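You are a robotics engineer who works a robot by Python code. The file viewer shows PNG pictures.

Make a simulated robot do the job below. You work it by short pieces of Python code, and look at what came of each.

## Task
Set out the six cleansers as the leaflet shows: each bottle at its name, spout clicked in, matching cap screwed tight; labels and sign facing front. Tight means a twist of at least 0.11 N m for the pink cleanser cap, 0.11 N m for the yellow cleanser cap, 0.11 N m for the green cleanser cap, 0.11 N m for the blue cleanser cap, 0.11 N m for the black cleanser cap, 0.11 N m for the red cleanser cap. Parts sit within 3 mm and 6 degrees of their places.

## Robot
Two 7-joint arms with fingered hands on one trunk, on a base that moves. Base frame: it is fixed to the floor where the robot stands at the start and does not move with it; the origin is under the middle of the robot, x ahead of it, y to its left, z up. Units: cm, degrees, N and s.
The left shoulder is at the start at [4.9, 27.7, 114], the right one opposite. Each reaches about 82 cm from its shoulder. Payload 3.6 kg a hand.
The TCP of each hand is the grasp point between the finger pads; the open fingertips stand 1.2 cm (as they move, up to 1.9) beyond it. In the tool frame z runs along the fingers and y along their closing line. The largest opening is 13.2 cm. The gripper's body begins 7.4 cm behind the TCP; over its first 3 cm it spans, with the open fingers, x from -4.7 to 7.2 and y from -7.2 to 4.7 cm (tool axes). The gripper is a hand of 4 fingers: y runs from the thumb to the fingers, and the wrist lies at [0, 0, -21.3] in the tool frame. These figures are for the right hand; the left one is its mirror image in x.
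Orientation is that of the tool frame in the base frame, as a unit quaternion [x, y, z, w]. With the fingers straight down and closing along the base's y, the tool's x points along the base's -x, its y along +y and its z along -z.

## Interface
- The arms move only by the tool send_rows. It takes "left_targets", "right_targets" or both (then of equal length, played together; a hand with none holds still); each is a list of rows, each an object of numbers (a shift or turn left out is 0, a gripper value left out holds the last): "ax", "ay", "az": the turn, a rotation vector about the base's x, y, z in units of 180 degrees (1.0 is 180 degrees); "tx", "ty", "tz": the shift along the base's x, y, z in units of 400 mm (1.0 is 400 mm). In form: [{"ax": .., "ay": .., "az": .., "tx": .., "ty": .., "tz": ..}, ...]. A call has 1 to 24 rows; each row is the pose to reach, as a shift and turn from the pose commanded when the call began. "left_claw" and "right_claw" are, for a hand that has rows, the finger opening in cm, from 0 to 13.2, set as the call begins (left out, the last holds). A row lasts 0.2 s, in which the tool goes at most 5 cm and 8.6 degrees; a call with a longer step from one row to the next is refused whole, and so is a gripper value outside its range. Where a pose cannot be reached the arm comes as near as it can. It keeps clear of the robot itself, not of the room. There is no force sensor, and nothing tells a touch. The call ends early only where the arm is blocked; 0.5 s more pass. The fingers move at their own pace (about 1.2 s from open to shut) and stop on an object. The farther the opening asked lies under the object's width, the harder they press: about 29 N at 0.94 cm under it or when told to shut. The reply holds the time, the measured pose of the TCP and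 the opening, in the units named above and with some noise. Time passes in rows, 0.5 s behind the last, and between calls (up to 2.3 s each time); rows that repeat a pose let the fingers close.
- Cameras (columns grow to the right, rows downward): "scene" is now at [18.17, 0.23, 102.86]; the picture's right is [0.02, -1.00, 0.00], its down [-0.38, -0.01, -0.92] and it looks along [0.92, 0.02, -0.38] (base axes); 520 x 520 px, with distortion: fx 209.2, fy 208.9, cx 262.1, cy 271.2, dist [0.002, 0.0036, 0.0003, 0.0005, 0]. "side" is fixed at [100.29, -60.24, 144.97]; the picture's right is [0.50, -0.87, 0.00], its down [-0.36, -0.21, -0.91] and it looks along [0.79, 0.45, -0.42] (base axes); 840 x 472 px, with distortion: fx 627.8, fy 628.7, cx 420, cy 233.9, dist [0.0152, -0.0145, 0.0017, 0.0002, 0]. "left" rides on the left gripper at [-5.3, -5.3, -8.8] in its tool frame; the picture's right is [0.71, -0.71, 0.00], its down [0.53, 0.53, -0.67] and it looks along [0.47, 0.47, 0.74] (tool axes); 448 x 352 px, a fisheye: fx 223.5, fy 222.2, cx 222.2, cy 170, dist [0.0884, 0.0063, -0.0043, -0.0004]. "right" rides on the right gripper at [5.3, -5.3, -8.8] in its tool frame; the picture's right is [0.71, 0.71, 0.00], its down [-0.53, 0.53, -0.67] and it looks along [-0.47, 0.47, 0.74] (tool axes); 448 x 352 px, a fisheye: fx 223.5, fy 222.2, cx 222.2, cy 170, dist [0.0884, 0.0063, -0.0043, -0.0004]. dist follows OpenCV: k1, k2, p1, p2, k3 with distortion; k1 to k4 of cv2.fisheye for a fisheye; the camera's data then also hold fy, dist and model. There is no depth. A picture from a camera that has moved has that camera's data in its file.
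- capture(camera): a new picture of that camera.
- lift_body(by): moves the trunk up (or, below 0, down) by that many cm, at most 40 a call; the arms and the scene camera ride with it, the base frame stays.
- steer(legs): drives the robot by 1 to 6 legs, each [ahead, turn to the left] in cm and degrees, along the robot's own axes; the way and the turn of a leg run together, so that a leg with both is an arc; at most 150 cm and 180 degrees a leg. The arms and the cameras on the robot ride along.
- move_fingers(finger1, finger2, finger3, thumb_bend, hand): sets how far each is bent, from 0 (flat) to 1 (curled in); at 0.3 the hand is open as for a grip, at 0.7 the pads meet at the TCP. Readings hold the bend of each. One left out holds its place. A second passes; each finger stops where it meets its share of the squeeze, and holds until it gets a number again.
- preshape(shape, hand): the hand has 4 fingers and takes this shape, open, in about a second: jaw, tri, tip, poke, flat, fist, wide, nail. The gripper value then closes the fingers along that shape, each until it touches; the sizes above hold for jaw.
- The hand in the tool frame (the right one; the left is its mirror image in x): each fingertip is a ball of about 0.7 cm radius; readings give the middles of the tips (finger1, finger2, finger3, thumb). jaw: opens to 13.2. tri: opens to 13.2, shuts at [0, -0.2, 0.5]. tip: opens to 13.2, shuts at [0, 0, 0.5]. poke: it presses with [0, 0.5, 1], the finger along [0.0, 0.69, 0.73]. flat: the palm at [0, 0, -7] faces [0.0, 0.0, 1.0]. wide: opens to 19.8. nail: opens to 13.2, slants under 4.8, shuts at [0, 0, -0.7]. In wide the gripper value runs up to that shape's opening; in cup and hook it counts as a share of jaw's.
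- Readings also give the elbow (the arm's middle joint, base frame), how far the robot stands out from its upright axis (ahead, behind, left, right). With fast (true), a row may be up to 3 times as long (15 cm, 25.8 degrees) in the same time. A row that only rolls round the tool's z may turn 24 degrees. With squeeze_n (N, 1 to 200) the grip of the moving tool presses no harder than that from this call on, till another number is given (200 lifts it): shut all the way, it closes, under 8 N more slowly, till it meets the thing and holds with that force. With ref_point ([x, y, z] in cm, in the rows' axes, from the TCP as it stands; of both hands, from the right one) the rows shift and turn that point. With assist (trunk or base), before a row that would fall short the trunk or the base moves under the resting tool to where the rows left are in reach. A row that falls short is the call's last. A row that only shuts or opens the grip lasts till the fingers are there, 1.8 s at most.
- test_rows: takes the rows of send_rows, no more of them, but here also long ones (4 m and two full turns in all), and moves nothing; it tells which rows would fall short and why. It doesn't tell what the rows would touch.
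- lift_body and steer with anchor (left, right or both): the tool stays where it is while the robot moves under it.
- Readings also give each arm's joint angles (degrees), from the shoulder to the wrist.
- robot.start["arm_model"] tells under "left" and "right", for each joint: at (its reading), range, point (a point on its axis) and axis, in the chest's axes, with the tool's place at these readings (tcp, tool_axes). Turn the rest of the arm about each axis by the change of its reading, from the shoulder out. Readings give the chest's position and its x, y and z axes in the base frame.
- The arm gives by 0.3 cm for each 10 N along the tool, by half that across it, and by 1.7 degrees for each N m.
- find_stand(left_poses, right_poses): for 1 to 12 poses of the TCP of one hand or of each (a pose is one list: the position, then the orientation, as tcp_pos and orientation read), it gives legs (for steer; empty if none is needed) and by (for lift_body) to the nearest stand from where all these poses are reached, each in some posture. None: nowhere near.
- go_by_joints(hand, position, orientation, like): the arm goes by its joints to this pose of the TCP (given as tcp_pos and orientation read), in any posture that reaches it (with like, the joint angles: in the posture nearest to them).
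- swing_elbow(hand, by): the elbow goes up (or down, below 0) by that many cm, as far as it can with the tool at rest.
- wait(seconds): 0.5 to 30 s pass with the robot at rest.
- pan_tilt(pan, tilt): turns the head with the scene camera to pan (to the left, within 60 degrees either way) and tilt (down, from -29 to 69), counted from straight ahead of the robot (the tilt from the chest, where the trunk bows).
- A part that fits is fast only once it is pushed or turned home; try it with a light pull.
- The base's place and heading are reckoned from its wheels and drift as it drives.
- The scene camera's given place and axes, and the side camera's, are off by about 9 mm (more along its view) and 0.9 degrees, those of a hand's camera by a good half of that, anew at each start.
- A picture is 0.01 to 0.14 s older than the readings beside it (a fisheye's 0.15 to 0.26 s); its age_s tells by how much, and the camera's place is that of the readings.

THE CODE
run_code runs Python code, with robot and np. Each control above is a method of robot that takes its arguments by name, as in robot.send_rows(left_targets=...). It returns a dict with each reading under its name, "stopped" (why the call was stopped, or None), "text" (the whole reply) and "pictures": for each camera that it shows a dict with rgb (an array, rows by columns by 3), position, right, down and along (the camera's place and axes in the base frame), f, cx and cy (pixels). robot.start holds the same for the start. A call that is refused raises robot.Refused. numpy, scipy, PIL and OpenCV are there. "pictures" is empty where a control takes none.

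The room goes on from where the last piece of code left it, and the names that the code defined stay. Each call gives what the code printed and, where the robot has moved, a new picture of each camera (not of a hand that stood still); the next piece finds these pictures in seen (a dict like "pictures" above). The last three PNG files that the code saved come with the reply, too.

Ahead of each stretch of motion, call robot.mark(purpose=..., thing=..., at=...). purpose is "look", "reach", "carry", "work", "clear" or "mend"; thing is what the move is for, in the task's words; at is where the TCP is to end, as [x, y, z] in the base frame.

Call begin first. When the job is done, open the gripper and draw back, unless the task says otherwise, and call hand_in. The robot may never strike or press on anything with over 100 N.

Request:
begin()

```text
The code runs in /workdir/runs/start0.
t: 0.0
left_tcp_pos: [44.87, 22.53, 104.12]
left_orientation: [0.0, 1.0, 0.0, -0.001]
left_width: 13.17
left_shape: jaw
left_bend: [0.3, 0.3, 0.3, 0.3]
left_fingertips: [[-7.29, 0.05, 0.48], [-0.04, 7.27, 0.57], [7.26, 0.0, 0.51], [0.01, -7.37, 0.41]]
left_joint angles: [85.6, 59.7, -57.6, 103.3, -79.7, 103.1, -26.5]
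left_elbow: [29.69, 46.27, 118.22]
right_tcp_pos: [37.52, -18.86, 113.12]
right_orientation: [0.001, 1.0, -0.001, 0.0]
right_width: 13.18
right_shape: jaw
right_bend: [0.3, 0.3, 0.3, 0.3]
right_fingertips: [[7.14, 0.01, 0.51], [0.03, 7.2, 0.49], [-7.25, 0.02, 0.52], [0.0, -7.28, 0.53]]
right_joint angles: [109.6, 64.6, -70.0, 110.5, -59.8, 99.0, 163.2]
right_elbow: [26.9, -45.09, 128.2]
trunk travel left (down, up): [-40.0, 27.6]
robot x, y, heading: [-0.22, -0.41, -0.1]
stands out: [52.9, 25.1, 53.0, 51.2]
chest position: [0.94, 0.05, 112.24]
chest axes: [[0.9992, -0.0001, -0.0389], [0.0001, 1.0, 0.0], [0.0389, 0.0, 0.9992]]
head pan, tilt: [1.3, 22.6]
at 0 s; pictures: scene, right, left, side
```

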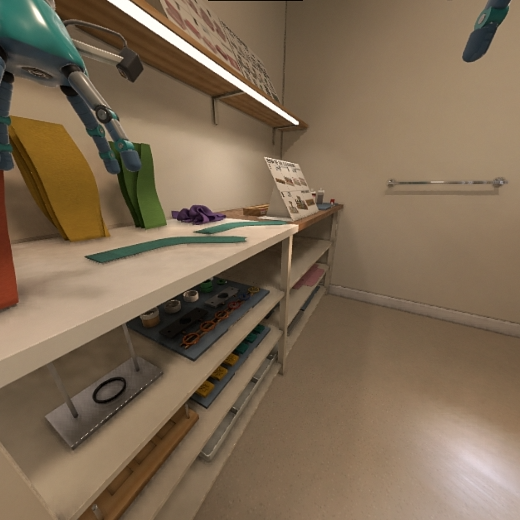

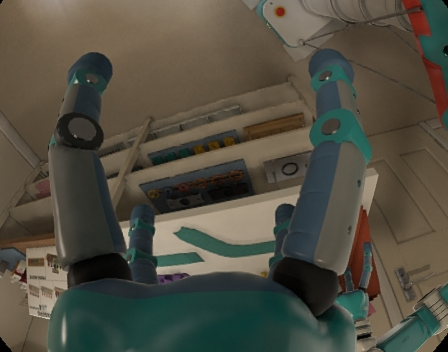

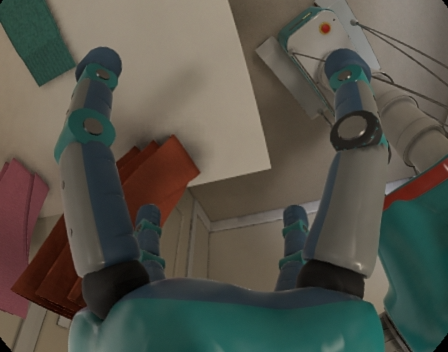

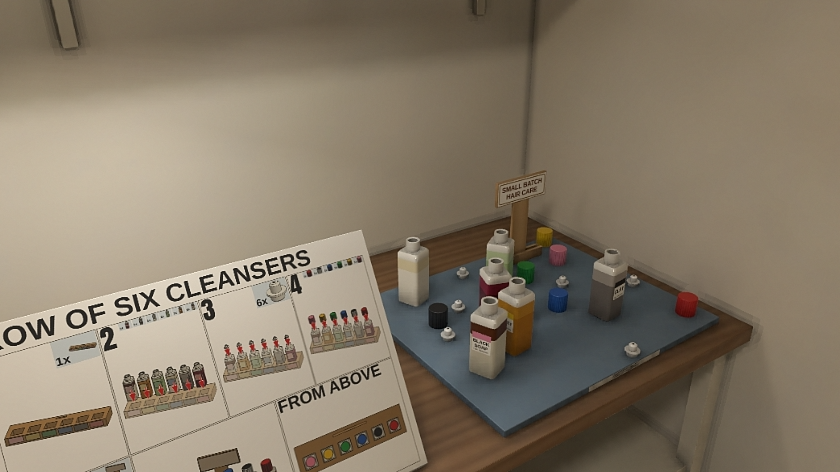

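```python
import numpy as np, cv2, os, json
from PIL import Image
S=robot.start
print(S.keys())
for k,v in S['pictures'].items():
    print(k,{a:(b if a!='rgb' else b.shape) for a,b in v.items()})
print(json.dumps(S['arm_model'],default=str))
def show(img,name,scale=2,box=None):
    if isinstance(img,dict): img=img['rgb']
    if box is not None:
        x0,y0,x1,y1=box; img=img[y0:y1,x0:x1]
    im=cv2.resize(np.ascontiguousarray(img),None,fx=scale,fy=scale,interpolation=cv2.INTER_CUBIC)
    Image.fromarray(im).save(name)
show(S['pictures']['side'],'a.png',2)
show(S['pictures']['scene'],'b.png',5,(180,120,380,280))
print(os.getcwd(), os.listdir('.'))
```

```text
dict_keys(['stopped', 'text', 't', 'left_tcp_pos', 'left_orientation', 'left_width', 'left_shape', 'left_bend', 'left_fingertips', 'left_joint angles', 'left_elbow', 'right_tcp_pos', 'right_orientation', 'right_width', 'right_shape', 'right_bend', 'right_fingertips', 'right_joint angles', 'right_elbow', 'trunk travel left (down, up)', 'robot x, y, heading', 'stands out', 'chest position', 'chest axes', 'head pan, tilt', 'pictures', 'arm_model'])
scene {'position': array([ 18.17,   0.23, 102.86]), 'right': array([ 0.0226, -0.9997,  0.    ]), 'down': array([-0.3847, -0.0087, -0.923 ]), 'along': array([ 0.9228,  0.0208, -0.3848]), 'f': 209.2, 'cx': 262.1, 'cy': 271.2, 'fy': 208.9, 'dist': array([0.002 , 0.0036, 0.0003, 0.0005, 0.    ]), 'model': 'radial', 'age_s': 0.041, 'rgb': (520, 520, 3)}
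right {'position': array([ 32.04, -24.22, 121.87]), 'right': array([-7.076e-01,  7.066e-01,  1.000e-04]), 'down': array([0.5267, 0.5273, 0.6668]), 'along': array([ 0.4712,  0.4719, -0.7452]), 'f': 223.5, 'cx': 222.2, 'cy': 170.0, 'fy': 222.2, 'dist': array([ 0.0884,  0.0063, -0.0043, -0.0004]), 'model': 'fisheye', 'age_s': 0.233, 'rgb': (352, 448, 3)}
left {'position': array([ 50.42,  17.32, 112.68]), 'right': array([-0.7066, -0.7076,  0.0018]), 'down': array([-0.5248,  0.5259,  0.6693]), 'along': array([-0.4746,  0.472 , -0.7429]), 'f': 223.5, 'cx': 222.2, 'cy': 170.0, 'fy': 222.2, 'dist': array([ 0.0884,  0.0063, -0.0043, -0.0004]), 'model': 'fisheye', 'age_s': 0.19, 'rgb': (352, 448, 3)}
side {'position': array([100.29, -60.24, 144.97]), 'right': array([ 0.4971, -0.8677,  0.    ]), 'down': array([-0.3639, -0.2084, -0.9078]), 'along': array([ 0.7877,  0.4512, -0.4194]), 'f': 627.8, 'cx': 420.0, 'cy': 233.9, 'fy': 628.7, 'dist': array([ 0.0152, -0.0145,  0.0017,  0.0002,  0.    ]), 'model': 'radial', 'age_s': 0.031, 'rgb': (472, 840, 3)}
{"left": {"at": [85.59, 59.73, -57.62, 103.26, -79.68, 103.11, -26.48], "range": [[-66.0, 170.0], [-23.0, 147.0], [-147.0, 147.0], [2.0, 144.0], [-164.0, 164.0], [-115.0, 115.0], [-172.0, 172.0]], "point": [[1.89, 21.46, 0.15], [3.89, 27.71, 1.92], [10.77, 33.91, 3.29], [28.59, 46.23, 7.32], [35.0, 39.58, 10.17], [43.33, 22.52, 14.94], [43.55, 22.51, 9.45]], "axis": [[0.0003, -0.9553, -0.2955], [0.076, -0.2947, 0.9526], [-0.7345, -0.6627, -0.1463], [0.297, -0.12, -0.9473], [-0.4254, 0.8716, -0.2437], [0.8943, 0.4462, 0.0347], [-0.0388, 0.0001, 0.9992]], "slides": [false, false, false, false, false, false, false], "tcp": [44.16, 22.51, -6.33], "tool_axes": [[-0.9992, -0.0003, -0.0388], [-0.0003, 1.0, -0.0001], [0.0388, -0.0001, -0.9992]]},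 "right": {"at": [109.63, 64.64, -70.03, 110.52, -59.81, 99.03, 163.17], "range": [[-66.0, 170.0], [-23.0, 147.0], [-147.0, 147.0], [2.0, 144.0], [-164.0, 164.0], [-115.0, 115.0], [-172.0, 172.0]], "point": [[1.89, -21.46, 0.15], [3.78, -27.47, 2.71], [9.74, -33.43, 6.79], [25.21, -45.08, 17.3], [30.07, -37.32, 20.38], [35.56, -18.81, 23.67], [35.77, -18.81, 18.18]], "axis": [[-0.0003, -0.9553, 0.2955], [0.3369, -0.2783, -0.8995], [0.6365, -0.6366, 0.4354], [-0.5535, 0.016, 0.8327], [0.2799, 0.9452, 0.1679], [-0.9563, 0.2899, -0.0373], [0.039, 0.0, -0.9992]], "slides": [false, false, false, false, false, false, false], "tcp": [36.39, -18.81, 2.4], "tool_axes": [[-0.9992, 0.0002, -0.039], [0.0002, 1.0, 0.0], [0.039, 0.0, -0.9992]]}}
/workdir/runs/start0 ['now.json', '.link', '.new', 'a.png', '.mark', '.shown', 'printed.txt', 'pics', 'b.png']
at 0 s; pictures: a.png, b.png
```

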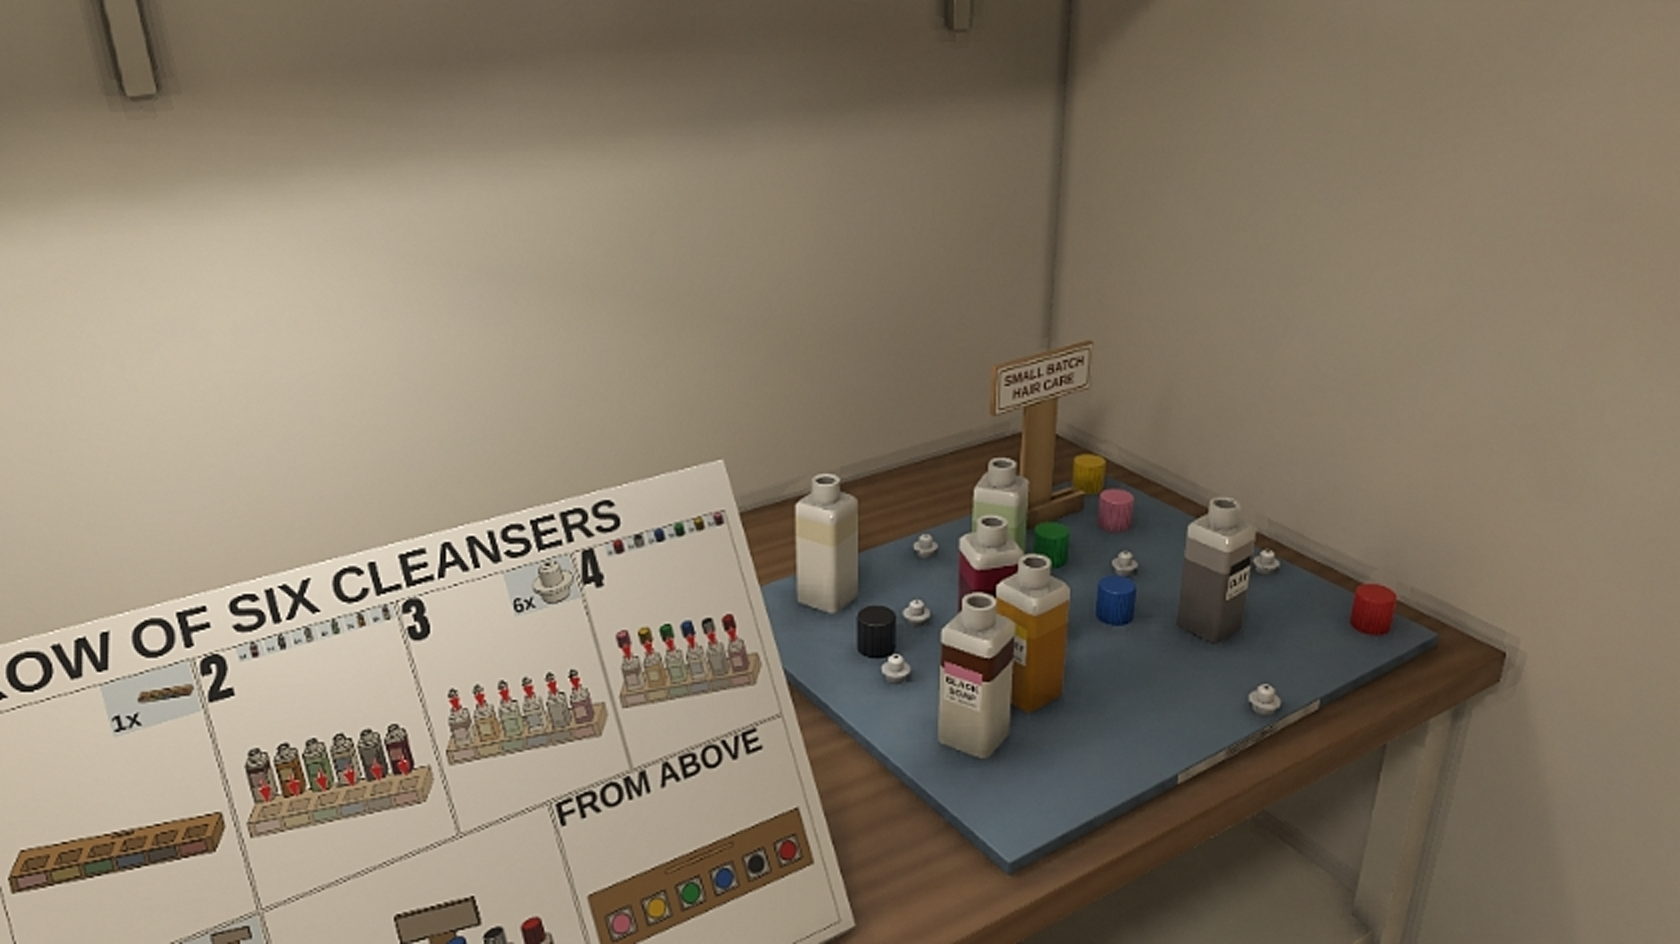

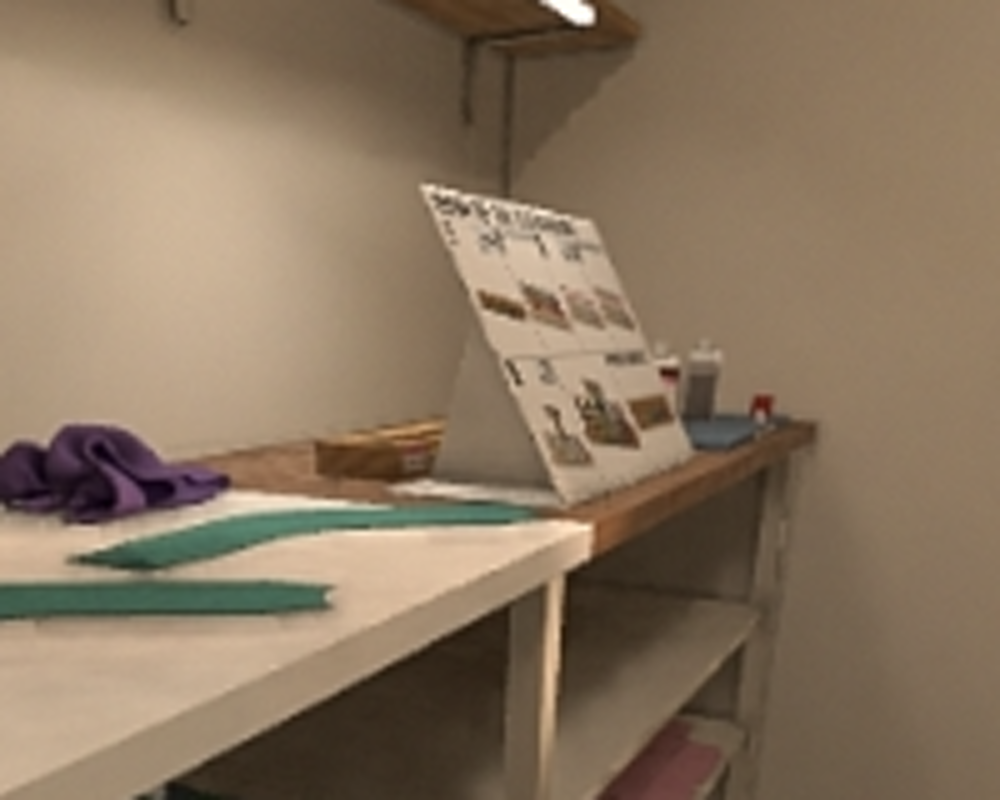

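```python
from scipy.spatial.transform import Rotation as Rot
from scipy.optimize import least_squares
np.set_printoptions(precision=2,suppress=True,linewidth=160)
def Kof(c): return np.array([[c['f'],0,c['cx']],[0,c.get('fy',c['f']),c['cy']],[0,0,1.]])
def Rof(c): return np.array([c['right'],c['down'],c['along']],float)  # world->cam
def ray(c,uv):
    p=np.array(uv,float).reshape(-1,1,2)
    if c.get('model')=='fisheye':
        n=cv2.fisheye.undistortPoints(p,Kof(c),np.array(c['dist'],float).reshape(4,1))
    else:
        n=cv2.undistortPoints(p,Kof(c),np.array(c['dist'],float))
    n=n.reshape(-1,2); d=np.c_[n,np.ones(len(n))]@Rof(c)
    d/=np.linalg.norm(d,axis=1,keepdims=True)
    return d[0] if np.ndim(uv)==1 else d
def proj(c,P):
    P=np.array(P,float); one=P.ndim==1; P=P.reshape(-1,3)
    q=(P-np.array(c['position']))@Rof(c).T
    if c.get('model')=='fisheye':
        r=np.hypot(q[:,0],q[:,1]); th=np.arctan2(r,q[:,2]); k=c['dist']
        td=th*(1+k[0]*th**2+k[1]*th**4+k[2]*th**6+k[3]*th**8)
        s=td/np.maximum(r,1e-9); x=q[:,0]*s; y=q[:,1]*s
    else:
        x0=q[:,0]/q[:,2]; y0=q[:,1]/q[:,2]; k1,k2,p1,p2,k3=c['dist']; r2=x0*x0+y0*y0
        g=1+k1*r2+k2*r2*r2+k3*r2**3
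        x=x0*g+2*p1*x0*y0+p2*(r2+2*x0*x0); y=y0*g+p1*(r2+2*y0*y0)+2*p2*x0*y0
    uv=np.c_[c['f']*x+c['cx'],c.get('fy',c['f'])*y+c['cy']]
    return uv[0] if one else uv
def onz(c,uv,z):
    d=ray(c,uv); o=np.array(c['position'],float)
    if d.ndim==1: return o+d*(z-o[2])/d[2]
    return o+d*((z-o[2])/d[:,2])[:,None]
def tri(obs):
    A=np.zeros((3,3)); b=np.zeros(3)
    for c,uv in obs:
        d=ray(c,uv); M=np.eye(3)-np.outer(d,d); A+=M; b+=M@np.array(c['position'])
    P=np.linalg.solve(A,b)
    return P,[float(np.round(np.linalg.norm(proj(c,P)-uv),1)) for c,uv in obs]
sd=S['pictures']['side']; sc=S['pictures']['scene']
for n,a,b in [('corner',(1503,652),(816,423)),('red',(1373,608),(763,405)),('leafTR',(722,461),(592,218)),('leafBR',(855,928),(693,456)),('grey',(1224,505),(705,345))]:
    print(n,tri([(sd,np.array(a)/2-.25),(sc,np.array(b)/5+[180-.4,120-.4])]))
```

```text
corner (array([205.03, -63.88,  87.07]), [0.3, 0.1])
red (array([201.52, -53.65,  90.14]), [0.9, 0.2])
leafTR (array([157.78, -18.39, 113.61]), [6.9, 1.5])
leafBR (array([151.47, -31.59,  87.38]), [4.9, 0.9])
grey (array([195.32, -41.66,  99.48]), [0.9, 0.2])
at 0 s; pictures: none, as the robot has not moved
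```

```python
z=87
for n,a in [('corner FR',(1503,652)),('corner BR',(1045,430)),('front edge',(925,942)),('back edge',(742,510)),('mat FL',(1008,866)),('mat FR',(1437,638)),('leafBR',(855,928))]:
    print(n,onz(sd,np.array(a)/2,z))
for n,a in [('corner FR',(816,423)),('join',(590,525)),('leafBL',(568,503)),('leafBR',(693,456)),('rack',(318,478)),('rack2',(430,478)),('back',(175,460)),('leafback',(390,490))]:
    print(n,onz(sc,np.array(a)/5+[180,120],z))
for n,a in [('white front',(0,362)),('white front',(150,291)),('white back',(0,247)),('w',(165,224))]:
    print(n,onz(sc,a,z))
for n,a in [('floor',(330,292)),('floor',(519,340)),('leg',(283,374)),]:
    print(n,onz(sc,a,0))
for n,a in [('black soap',(975,738)),('honey',(1032,695)),('white',(827,598)),('clay',(1212,625)),('red',(1373,622)),('yellow',(1089,485)),('spout',(1264,704))]:
    print(n,onz(sd,np.array(a)/2,88))
```

```text
corner FR [205.02 -63.96  87.  ]
corner BR [230.37 -13.54  87.  ]
front edge [152.47 -36.27  87.  ]
back edge [195.23   5.73  87.  ]
mat FL [160.99 -38.1   87.  ]
mat FR [204.59 -58.95  87.  ]
leafBR [151.34 -32.05  87.  ]
corner FR [202.42 -63.3   87.  ]
join [106.97 -12.83  87.  ]
leafBL [118.43 -12.32  87.  ]
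leafBR [155.78 -32.41  87.  ]
rack [134.84  12.95  87.  ]
rack2 [135.09   0.74  87.  ]
back [150.37  32.22  87.  ]
leafback [126.26   4.75  87.  ]
white front [33.01 25.72 87.  ]
white front [47.54 18.89 87.  ]
white back [71.64 72.09 87.  ]
w [108.1   44.04  87.  ]
floor [210.65 -65.44   0.  ]
floor [ 142.22 -179.03    0.  ]
leg [108.46  -9.97   0.  ]
black soap [171.08 -31.17  88.  ]
honey [178.25 -32.77  88.  ]
white [182.96 -11.56  88.  ]
clay [195.43 -42.19  88.  ]
red [202.78 -53.94  88.  ]
yellow [216.57 -23.77  88.  ]
spout [186.05 -48.64  88.  ]
at 0 s; pictures: none, as the robot has not moved
```

```python
C0=np.array([205,-64.,0]); a0=np.radians(-27.6)
U=np.array([np.cos(a0),np.sin(a0),0]); N=np.array([-np.sin(a0),np.cos(a0),0])
def T(P): 
    P=np.array(P,float)-C0; return np.stack([P@U,P@N,P[...,2]],-1)
def onplane(c,uv,p0,n):
    d=ray(c,uv); o=np.array(c['position'],float); return o+d*((p0-o)@n)/(d@n)
print('back corner',T([230.4,-13.5,87]))
for n,a in [('shelf end',(307,126)),('shelf back',(283,130)),('rail L',(390,182)),('rail R',(502,182))]:
    print(n,T(onplane(sc,a,C0+U*1,U)))
for n,a in [('br1',(216,124)),('br1 top',(214,97)),('br2',(274,144)),('br2 top',(274,128))]:
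    print(n,T(onplane(sc,a,C0+N*57,N)))
for n,a in [('br1',(70,47)),('br2',(480,14))]:
    print(n,T(onplane(sd,a,C0+N*57,N)))
for n,a in [('red',(18,303)),('yel',(68,241)),('yel',(107,236)),('green',(163,228))]:
    print(n,T(onz(sc,a,87)))
print(T(onz(sc,(330,292),0)),T(onz(sc,(519,340),0)))
show(sc,'b.png',2.5)
show(S['pictures']['left'],'a.png',2)
show(S['pictures']['right'],'c.png',2.5)
```

```text
back corner [-0.89 56.52 87.  ]
shelf end [  1.    36.82 146.69]
shelf back [  1.    58.11 146.04]
rail L [  1.   -30.97 104.19]
rail R [  1.   -90.89 103.55]
br1 [-89.66  57.   132.66]
br1 top [-89.7   57.   144.25]
br2 [-18.4   57.   132.92]
br2 top [-18.97  57.   143.74]
br1 [-86.88  57.   131.9 ]
br2 [-15.36  57.   132.53]
red [-189.33   13.71   87.  ]
yel [-169.49   51.22   87.  ]
yel [-160.26   48.2    87.  ]
green [-142.25   43.92   87.  ]
[5.67 1.34 0.  ] [  -2.34 -131.02    0.  ]
at 0 s; pictures: b.png, a.png, c.png
```

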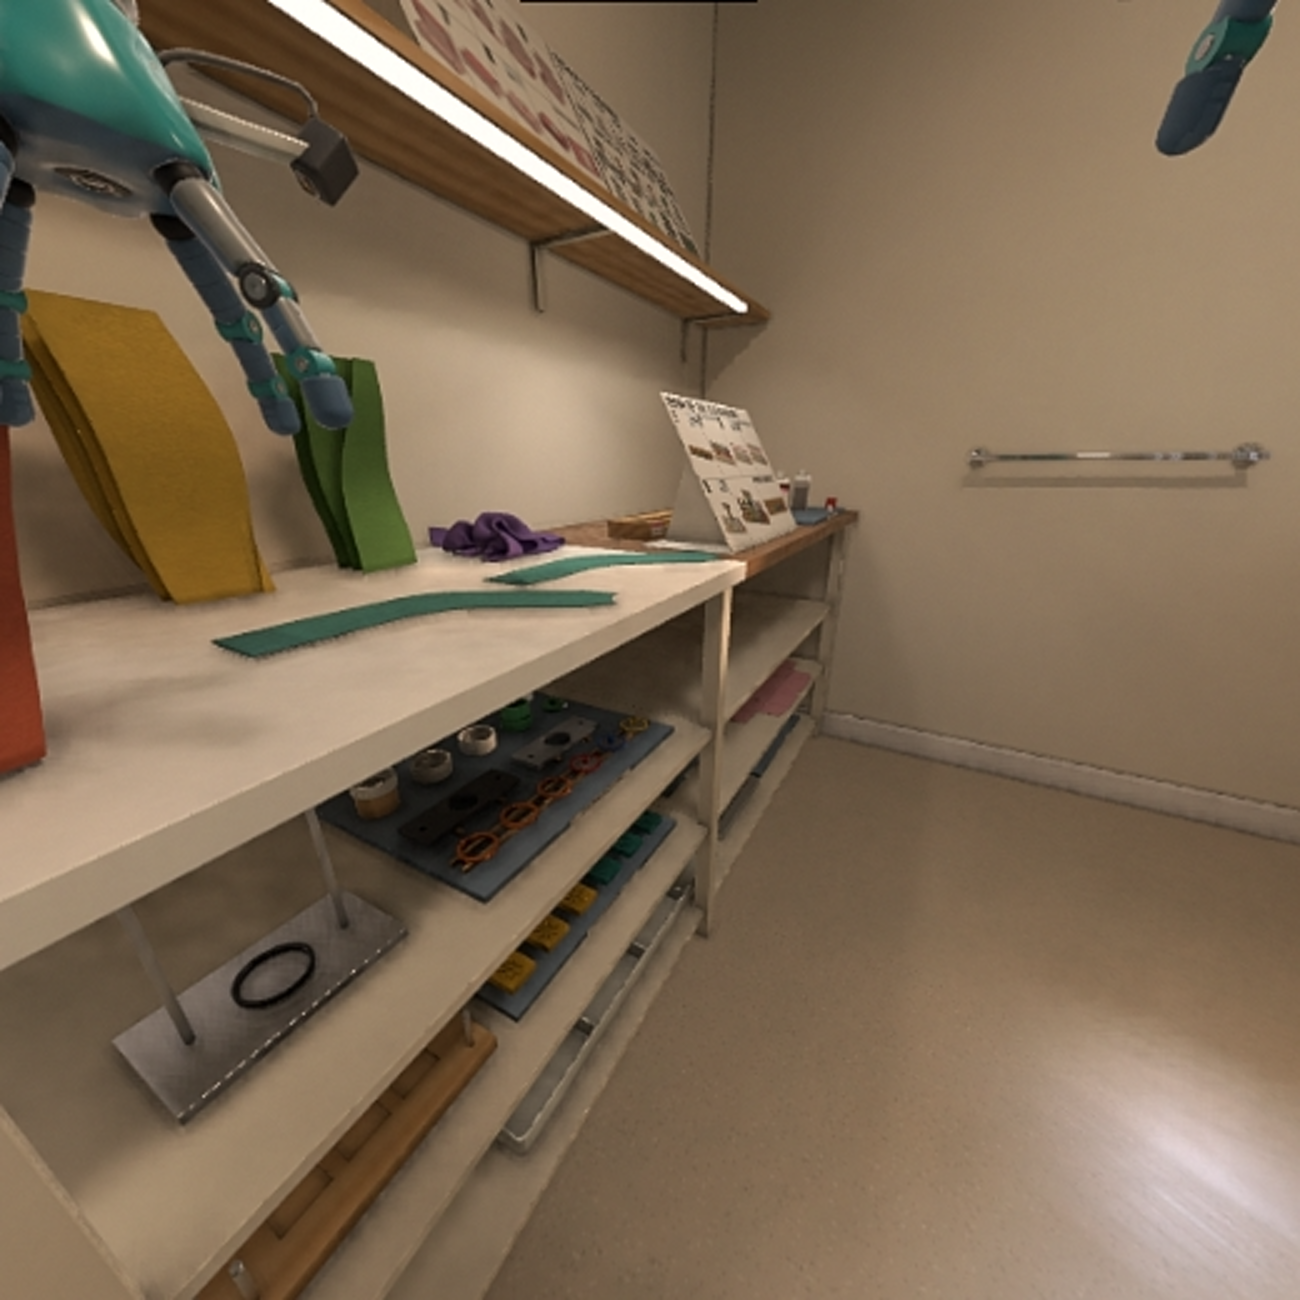

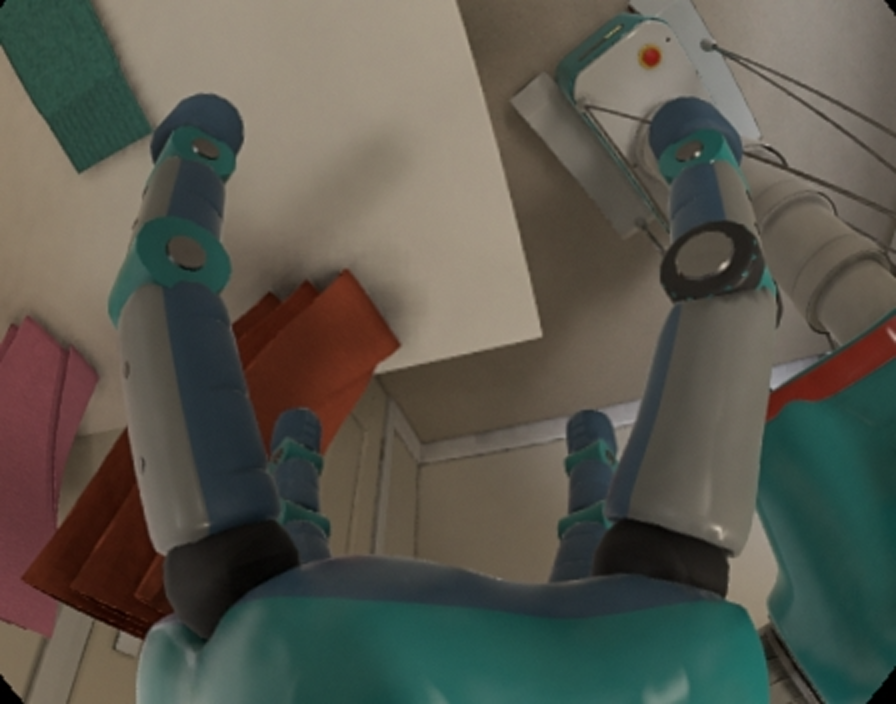

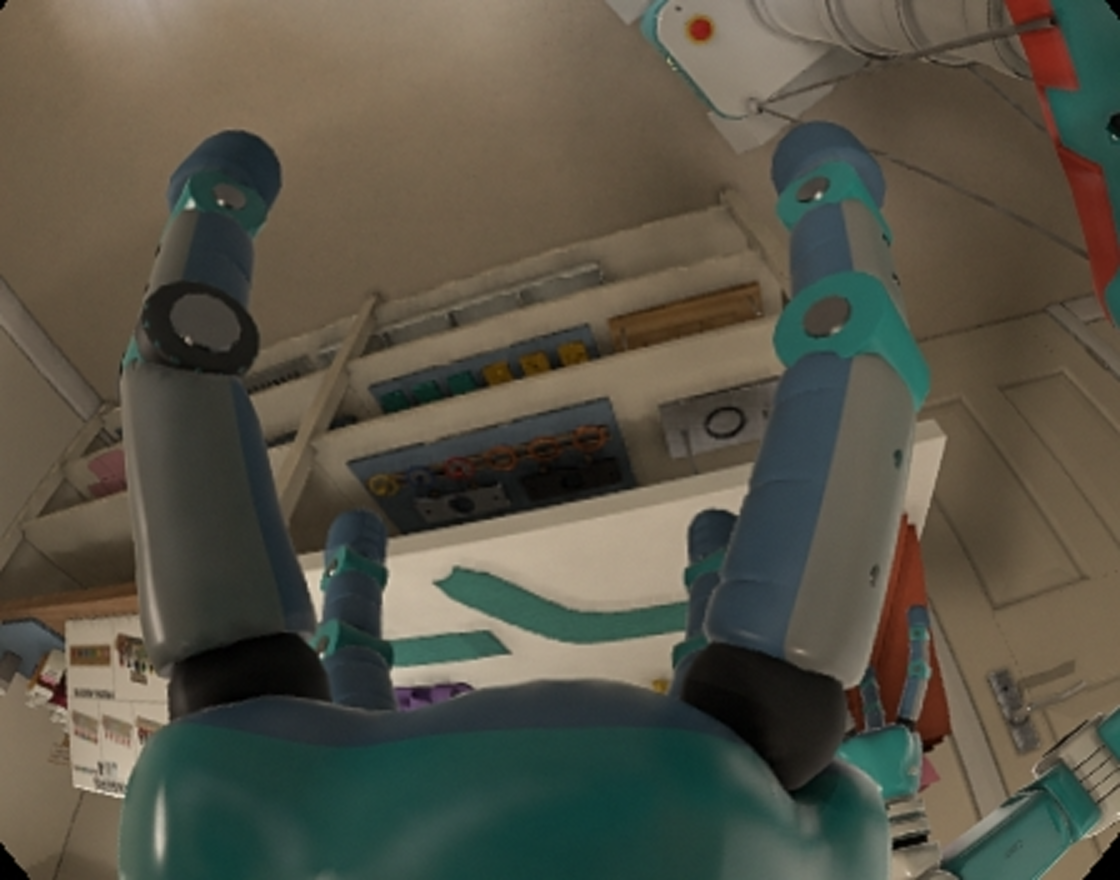

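```python
L0=S['pictures']['left']; R0=S['pictures']['right']
for z in (0,10,20):
    print(z,[onz(L0,np.array(a)/2,z) for a in [(512,100),(630,237),(548,73),(690,0),(560,70),(630,12)]])
def W(u,n,z): return C0+U*u+N*n+np.array([0,0,z])
def qdown(yaw):  # fingers down; yaw about base z from the start orientation
    return (Rot.from_euler('z',yaw,degrees=True)*Rot.from_quat([0,1,0,0])).as_quat()
def pose(P,yaw=62.4): return list(map(float,P))+list(map(float,qdown(yaw)))
def legs_end(legs,x=-0.22,y=-0.41,h=-0.1):
    for a,t in legs:
        th=np.radians(t); hh=np.radians(h)
        ch=a if abs(t)<1e-6 else a*2*np.sin(th/2)/th
        x+=ch*np.cos(hh+th/2); y+=ch*np.sin(hh+th/2); h+=t
    return T([x,y,0])[:2],h+27.6
for rp,lp in [([(-8,41,90),(-7,8,90),(-44,36,97),(-45,13,97)],None),([(-8,41,90),(-7,8,90),(-44,36,97),(-45,13,97),(-65,30,103)],None),([(-8,41,90),(-7,8,90),(-44,36,97),(-45,13,97),(-65,30,103),(-90,30,103)],None),([(-8,41,90),(-7,8,90),(-44,36,97),(-45,13,97)],[(-65,30,103),(-90,30,103)])]:
    kw={'right_poses':[pose(W(*p)) for p in rp]}
    if lp: kw['left_poses']=[pose(W(*p)) for p in lp]
    r=robot.find_stand(**kw)
    print(r['text'])
    if r.get('legs'): print(legs_end(r['legs']))
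```

```text
0 [array([22.29, 22.11,  0.  ]), array([-31.19,  21.28,   0.  ]), array([21.47, 11.39,  0.  ]), array([ 13.58, -26.51,   0.  ]), array([20.13,  8.76,  0.  ]), array([ 20.19, -12.7 ,   0.  ])]
10 [array([24.78, 21.68, 10.  ]), array([-23.95,  20.93,  10.  ]), array([24.04, 11.92, 10.  ]), array([ 16.85, -22.62,  10.  ]), array([22.81,  9.52, 10.  ]), array([ 22.88, -10.04,  10.  ])]
20 [array([27.28, 21.26, 20.  ]), array([-16.71,  20.58,  20.  ]), array([26.61, 12.44, 20.  ]), array([ 20.12, -18.73,  20.  ]), array([25.5 , 10.28, 20.  ]), array([25.56, -7.37, 20.  ])]
legs: None
by: None
legs: None
by: None
legs: None
by: None
legs: None
by: None
at 0 s; pictures: scene, side
```

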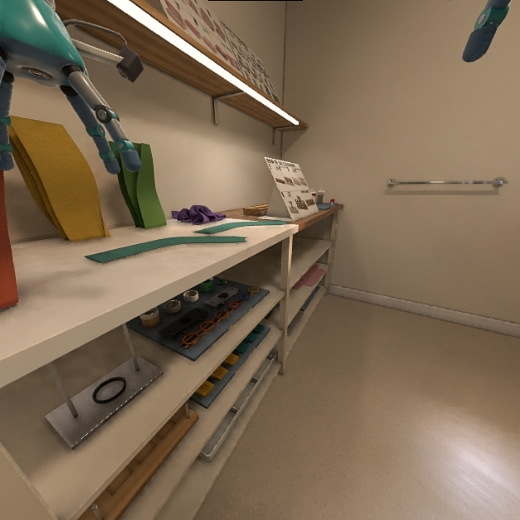

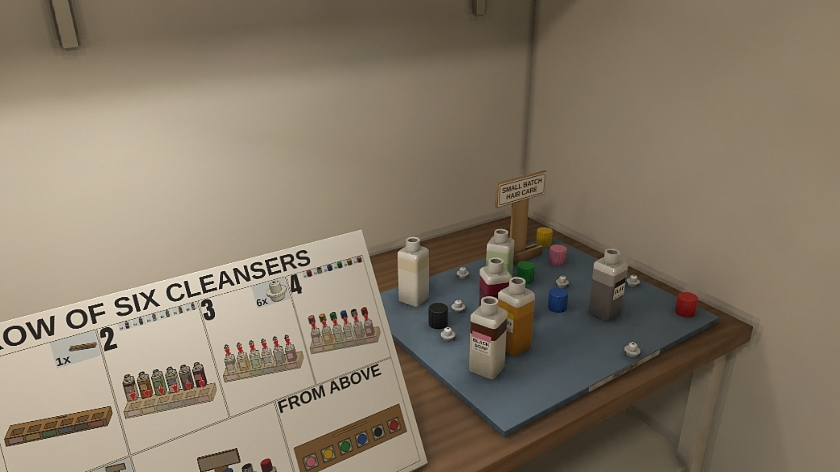

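```python
AM=S['arm_model']
def fk_chest(hand,q):
    m=AM[hand]; dq=np.radians(np.array(q)-m['at'])
    R=np.eye(3); t=np.zeros(3); pts=[]
    for i in range(7):
        p=np.array(m['point'][i]); a=np.array(m['axis'][i]); a=a/np.linalg.norm(a)
        pts.append(R@p+t)
        Ri=Rot.from_rotvec(a*dq[i]).as_matrix()
        t=R@(p-Ri@p)+t; R=R@Ri
    return R@np.array(m['tcp'])+t, R@np.array(m['tool_axes']).T, np.array(pts)
def fk(hand,q,cp,ca):
    p,R,pts=fk_chest(hand,q); A=np.array(ca).T
    return A@p+cp, A@R, pts@A.T+cp
for h in ('left','right'):
    p,R,pts=fk(h,S[h+'_joint angles'],np.array(S['chest position']),S['chest axes'])
    print(p,S[h+'_tcp_pos']); print(pts); print(np.linalg.norm(np.diff(pts,axis=0),axis=1))
# reach with fingers down, chest upright
def ik(hand,P,Rm,cp,ca,q0,w=0.002):
    rg=np.array(AM[hand]['range'],float); q0=np.clip(q0,rg[:,0]+1.1,rg[:,1]-1.1)
    def f(q):
        p,R,_=fk(hand,q,cp,ca)
        return np.r_[p-P,Rot.from_matrix(R@Rm.T).as_rotvec()*30,w*(q-q0)]
    s=least_squares(f,q0,bounds=(rg[:,0]+1,rg[:,1]-1),max_nfev=60)
    return s.x,np.linalg.norm(s.fun[:6])
for x in (60,65,70,75,80):
    r=robot.test_rows(right_targets=[{'tx':(x-37.5)/40,'ty':-10/40,'tz':(90-113.1)/40}])
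    print(x,r['text'])
```

```text
[ 44.81  22.52 104.21] [44.87, 22.53, 104.12]
[[  2.84  21.51 112.32]
 [  4.9   27.76 114.01]
 [ 11.84  33.96 115.11]
 [ 29.81  46.26 118.44]
 [ 36.31  39.61 121.04]
 [ 44.8   22.53 125.49]
 [ 44.81  22.52 120.  ]]
[ 6.8   9.36 22.04  9.67 19.57  5.49]
[ 37.39 -18.73 113.22] [37.52, -18.86, 113.12]
[[  2.83 -21.41 112.32]
 [  4.82 -27.42 114.8 ]
 [ 10.94 -33.38 118.64]
 [ 26.82 -45.02 128.53]
 [ 31.79 -37.26 131.42]
 [ 37.4  -18.75 134.5 ]
 [ 37.39 -18.74 129.01]]
[ 6.8   9.36 22.03  9.66 19.59  5.49]
60 every row is in reach
right fingertips at the last pose, as now bent (base frame): [[52.7, -28.8, 89.6], [59.9, -21.6, 89.6], [67.1, -28.8, 89.6], [59.9, -36.1, 89.6]]
65 every row is in reach
right fingertips at the last pose, as now bent (base frame): [[57.7, -28.8, 89.6], [64.9, -21.6, 89.6], [72.1, -28.8, 89.6], [64.9, -36.1, 89.6]]
70 right hand would fall short: row 1 (row 1: the arm is stretched; short by 5.8 cm and 0.0 degrees; no clear posture reaches the last pose from here; it does with the base 10.0 cm ahead and 0.0 to the left; it does with the tool turned by [0.0, -30.0, 0.0] degrees about the base axes; with assist the robot looks for a place from which the rows are in reach)
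right fingertips at the last pose, as now bent (base frame): [[62.7, -28.8, 89.6], [69.9, -21.6, 89.6], [77.1, -28.8, 89.6], [69.9, -36.1, 89.6]]
75 right hand would fall short: row 1 (row 1: the arm is stretched; short by 11.8 cm and 0.0 degrees; no clear posture reaches the last pose from here; it does with the base 20.0 cm ahead and 0.0 to the left; with assist the robot looks for a place from which the rows are in reach)
right fingertips at the last pose, as now bent (base frame): [[67.7, -28.8, 89.6], [74.9, -21.6, 89.6], [82.1, -28.8, 89.6], [74.9, -36.1, 89.6]]
80 right hand would fall short: row 1 (row 1: the arm is stretched; short by 17.4 cm and 0.0 degrees; no clear posture reaches the last pose from here; it does with the base 20.0 cm ahead and 0.0 to the left; with assist the robot looks for a place from which the rows are in reach)
right fingertips at the last pose, as now bent (base frame): [[72.7, -28.8, 89.6], [79.9, -21.6, 89.6], [87.1, -28.8, 89.6], [79.9, -36.1, 89.6]]
at 0 s; pictures: scene, side
```

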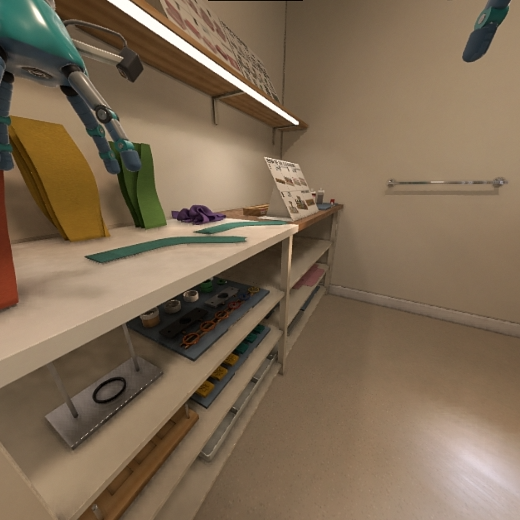

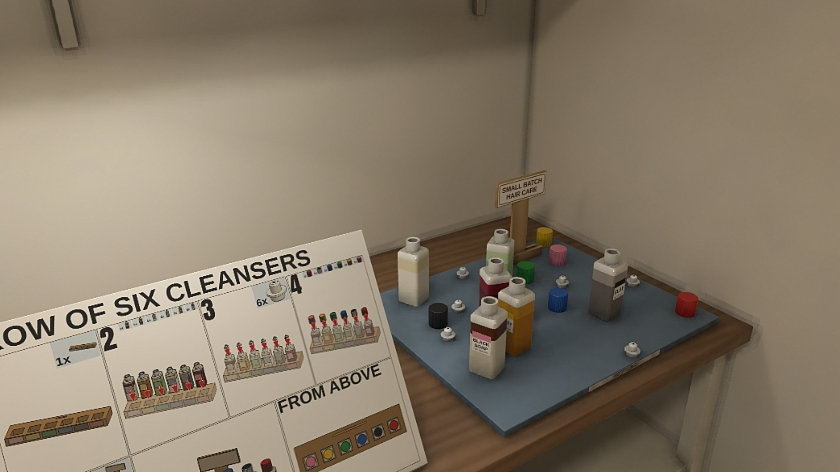

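```python
def mark(p,t,at): robot.mark(purpose=p,thing=t,at=[float(v) for v in at])
mark('reach','the table with the cleansers',W(-90,-65,138))
r=robot.lift_body(by=24); print(r['text'])
r=robot.pan_tilt(pan=45,tilt=30)
print(legs_end([[0,-40],[82,12.5]]))
r=robot.steer(legs=[[0,-40],[82,12.5]]); print(r['text'])
P1=r['pictures']
show(P1['scene'],'a.png',2.5)
```

```text
t: 3.4
left_tcp_pos: [44.95, 22.54, 127.89]
left_orientation: [0.0, 1.0, 0.0, -0.001]
left_width: 13.17
left_shape: jaw
left_bend: [0.3, 0.3, 0.3, 0.3]
left_fingertips: [[-7.29, 0.05, 0.48], [-0.04, 7.27, 0.57], [7.26, 0.0, 0.51], [0.01, -7.37, 0.41]]
left_joint angles: [81.2, 56.6, -53.8, 100.8, -82.2, 106.2, -27.5]
left_elbow: [29.38, 45.66, 141.07]
right_tcp_pos: [37.45, -18.89, 137.06]
right_orientation: [0.001, 1.0, -0.001, -0.001]
right_width: 13.18
right_shape: jaw
right_bend: [0.3, 0.3, 0.3, 0.3]
right_fingertips: [[7.14, 0.01, 0.51], [0.03, 7.2, 0.49], [-7.25, 0.02, 0.52], [0.0, -7.28, 0.53]]
right_joint angles: [103.3, 62.0, -64.6, 108.3, -62.2, 102.6, 163.6]
right_elbow: [27.21, -44.91, 150.72]
trunk travel left (down, up): [-64.0, 3.6]
robot x, y, heading: [-0.22, -0.41, -0.1]
stands out: [53.0, 25.1, 52.7, 51.0]
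chest position: [0.23, 0.07, 136.08]
chest axes: [[1.0, -0.0001, -0.0015], [0.0001, 1.0, 0.0], [0.0015, 0.0, 1.0]]
head pan, tilt: [1.3, 22.6]
(array([-129.98,  -47.63]), 0.0)
t: 11.8
left_tcp_pos: [119.62, -46.66, 128.1]
left_orientation: [0.237, 0.972, 0.0, -0.001]
left_width: 13.17
left_shape: jaw
left_bend: [0.3, 0.3, 0.3, 0.3]
left_fingertips: [[-7.29, 0.05, 0.48], [-0.04, 7.27, 0.57], [7.26, 0.0, 0.51], [0.01, -7.37, 0.41]]
left_joint angles: [81.3, 56.6, -53.7, 100.8, -82.1, 106.3, -27.5]
left_elbow: [116.86, -19.2, 141.04]
right_tcp_pos: [94.13, -79.96, 137.09]
right_orientation: [0.237, 0.972, 0.001, -0.001]
right_width: 13.18
right_shape: jaw
right_bend: [0.3, 0.3, 0.3, 0.3]
right_fingertips: [[7.14, 0.01, 0.51], [0.03, 7.2, 0.49], [-7.25, 0.02, 0.52], [0.0, -7.28, 0.53]]
right_joint angles: [103.3, 62.0, -64.5, 108.4, -62.1, 102.6, 163.6]
right_elbow: [73.32, -98.31, 150.65]
trunk travel left (down, up): [-63.8, 3.8]
robot x, y, heading: [69.83, -46.09, -27.3]
stands out: [52.9, 25.4, 52.7, 51.0]
chest position: [69.51, -46.12, 136.06]
chest axes: [[0.8888, -0.4582, -0.0007], [0.4582, 0.8888, -0.0001], [0.0007, -0.0003, 1.0]]
head pan, tilt: [45.0, 30.0]
Traceback (most recent call last):
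  File "code7", line 9, in <module>
    show(P1['scene'],'a.png',2.5)
         ~~^^^^^^^^^
KeyError: 'scene'
at 12 s; pictures: scene, right, left, side
```

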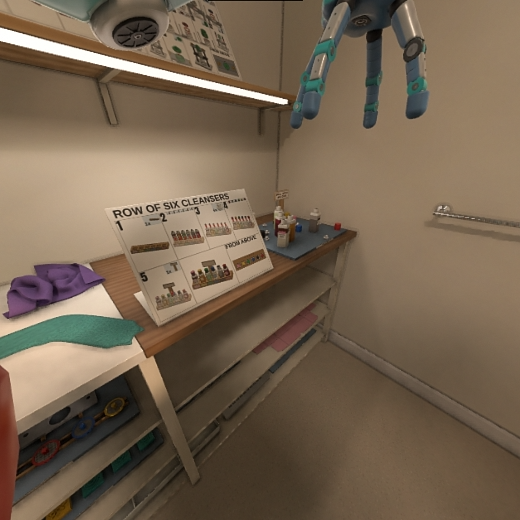

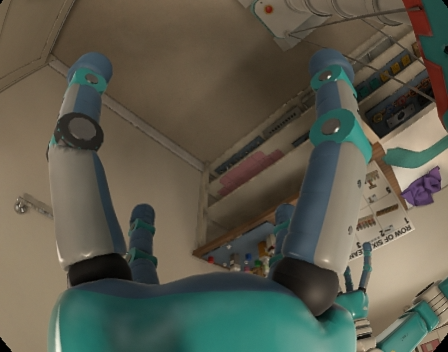

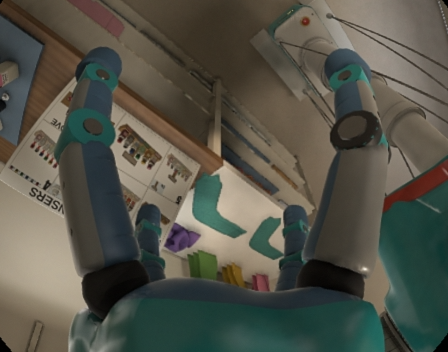

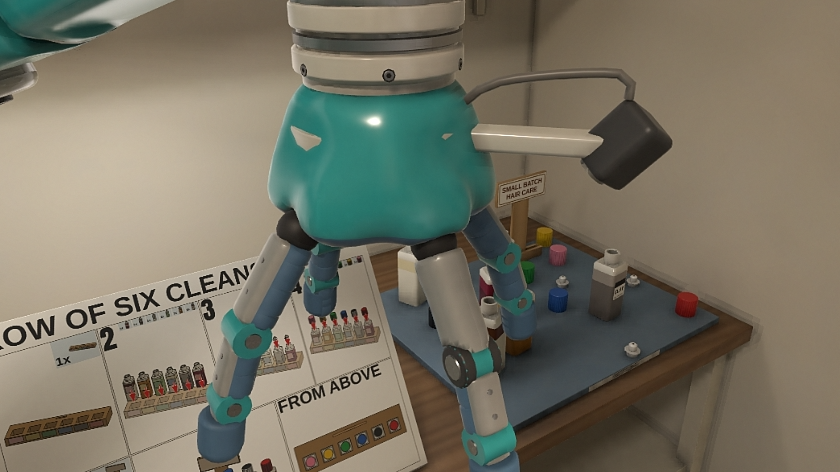

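```python
def cap(cam,n=1):
    rs=[robot.capture(camera=cam) for _ in range(n)]
    c=dict(rs[-1]['pictures'][cam])
    if n>1:
        c['rgb']=np.mean([r['pictures'][cam]['rgb'].astype(float) for r in rs],0).round().astype(np.uint8)
        for k in ('position','right','down','along'): c[k]=np.mean([r['pictures'][cam][k] for r in rs],0)
    global last; last=rs[-1]
    return c
c1=cap('scene',4); print(last['text']); print({k:v for k,v in c1.items() if k!='rgb'})
show(c1,'a.png',6,(90,170,370,340))
l1=cap('left',3)
show(np.rot90(l1['rgb'][60:260,0:230],2),'b.png',5)
show(sd,'c.png',4,(0,220,430,472))
```

```text
taken
{'position': array([ 85.92, -46.51, 125.55]), 'right': array([ 0.3 , -0.95, -0.  ]), 'down': array([-0.48, -0.15, -0.87]), 'along': array([ 0.82,  0.26, -0.5 ]), 'f': 209.2, 'cx': 262.1, 'cy': 271.2, 'fy': 208.9, 'dist': array([0., 0., 0., 0., 0.]), 'model': 'radial', 'age_s': 0.036}
at 12 s; pictures: a.png, b.png, c.png
```

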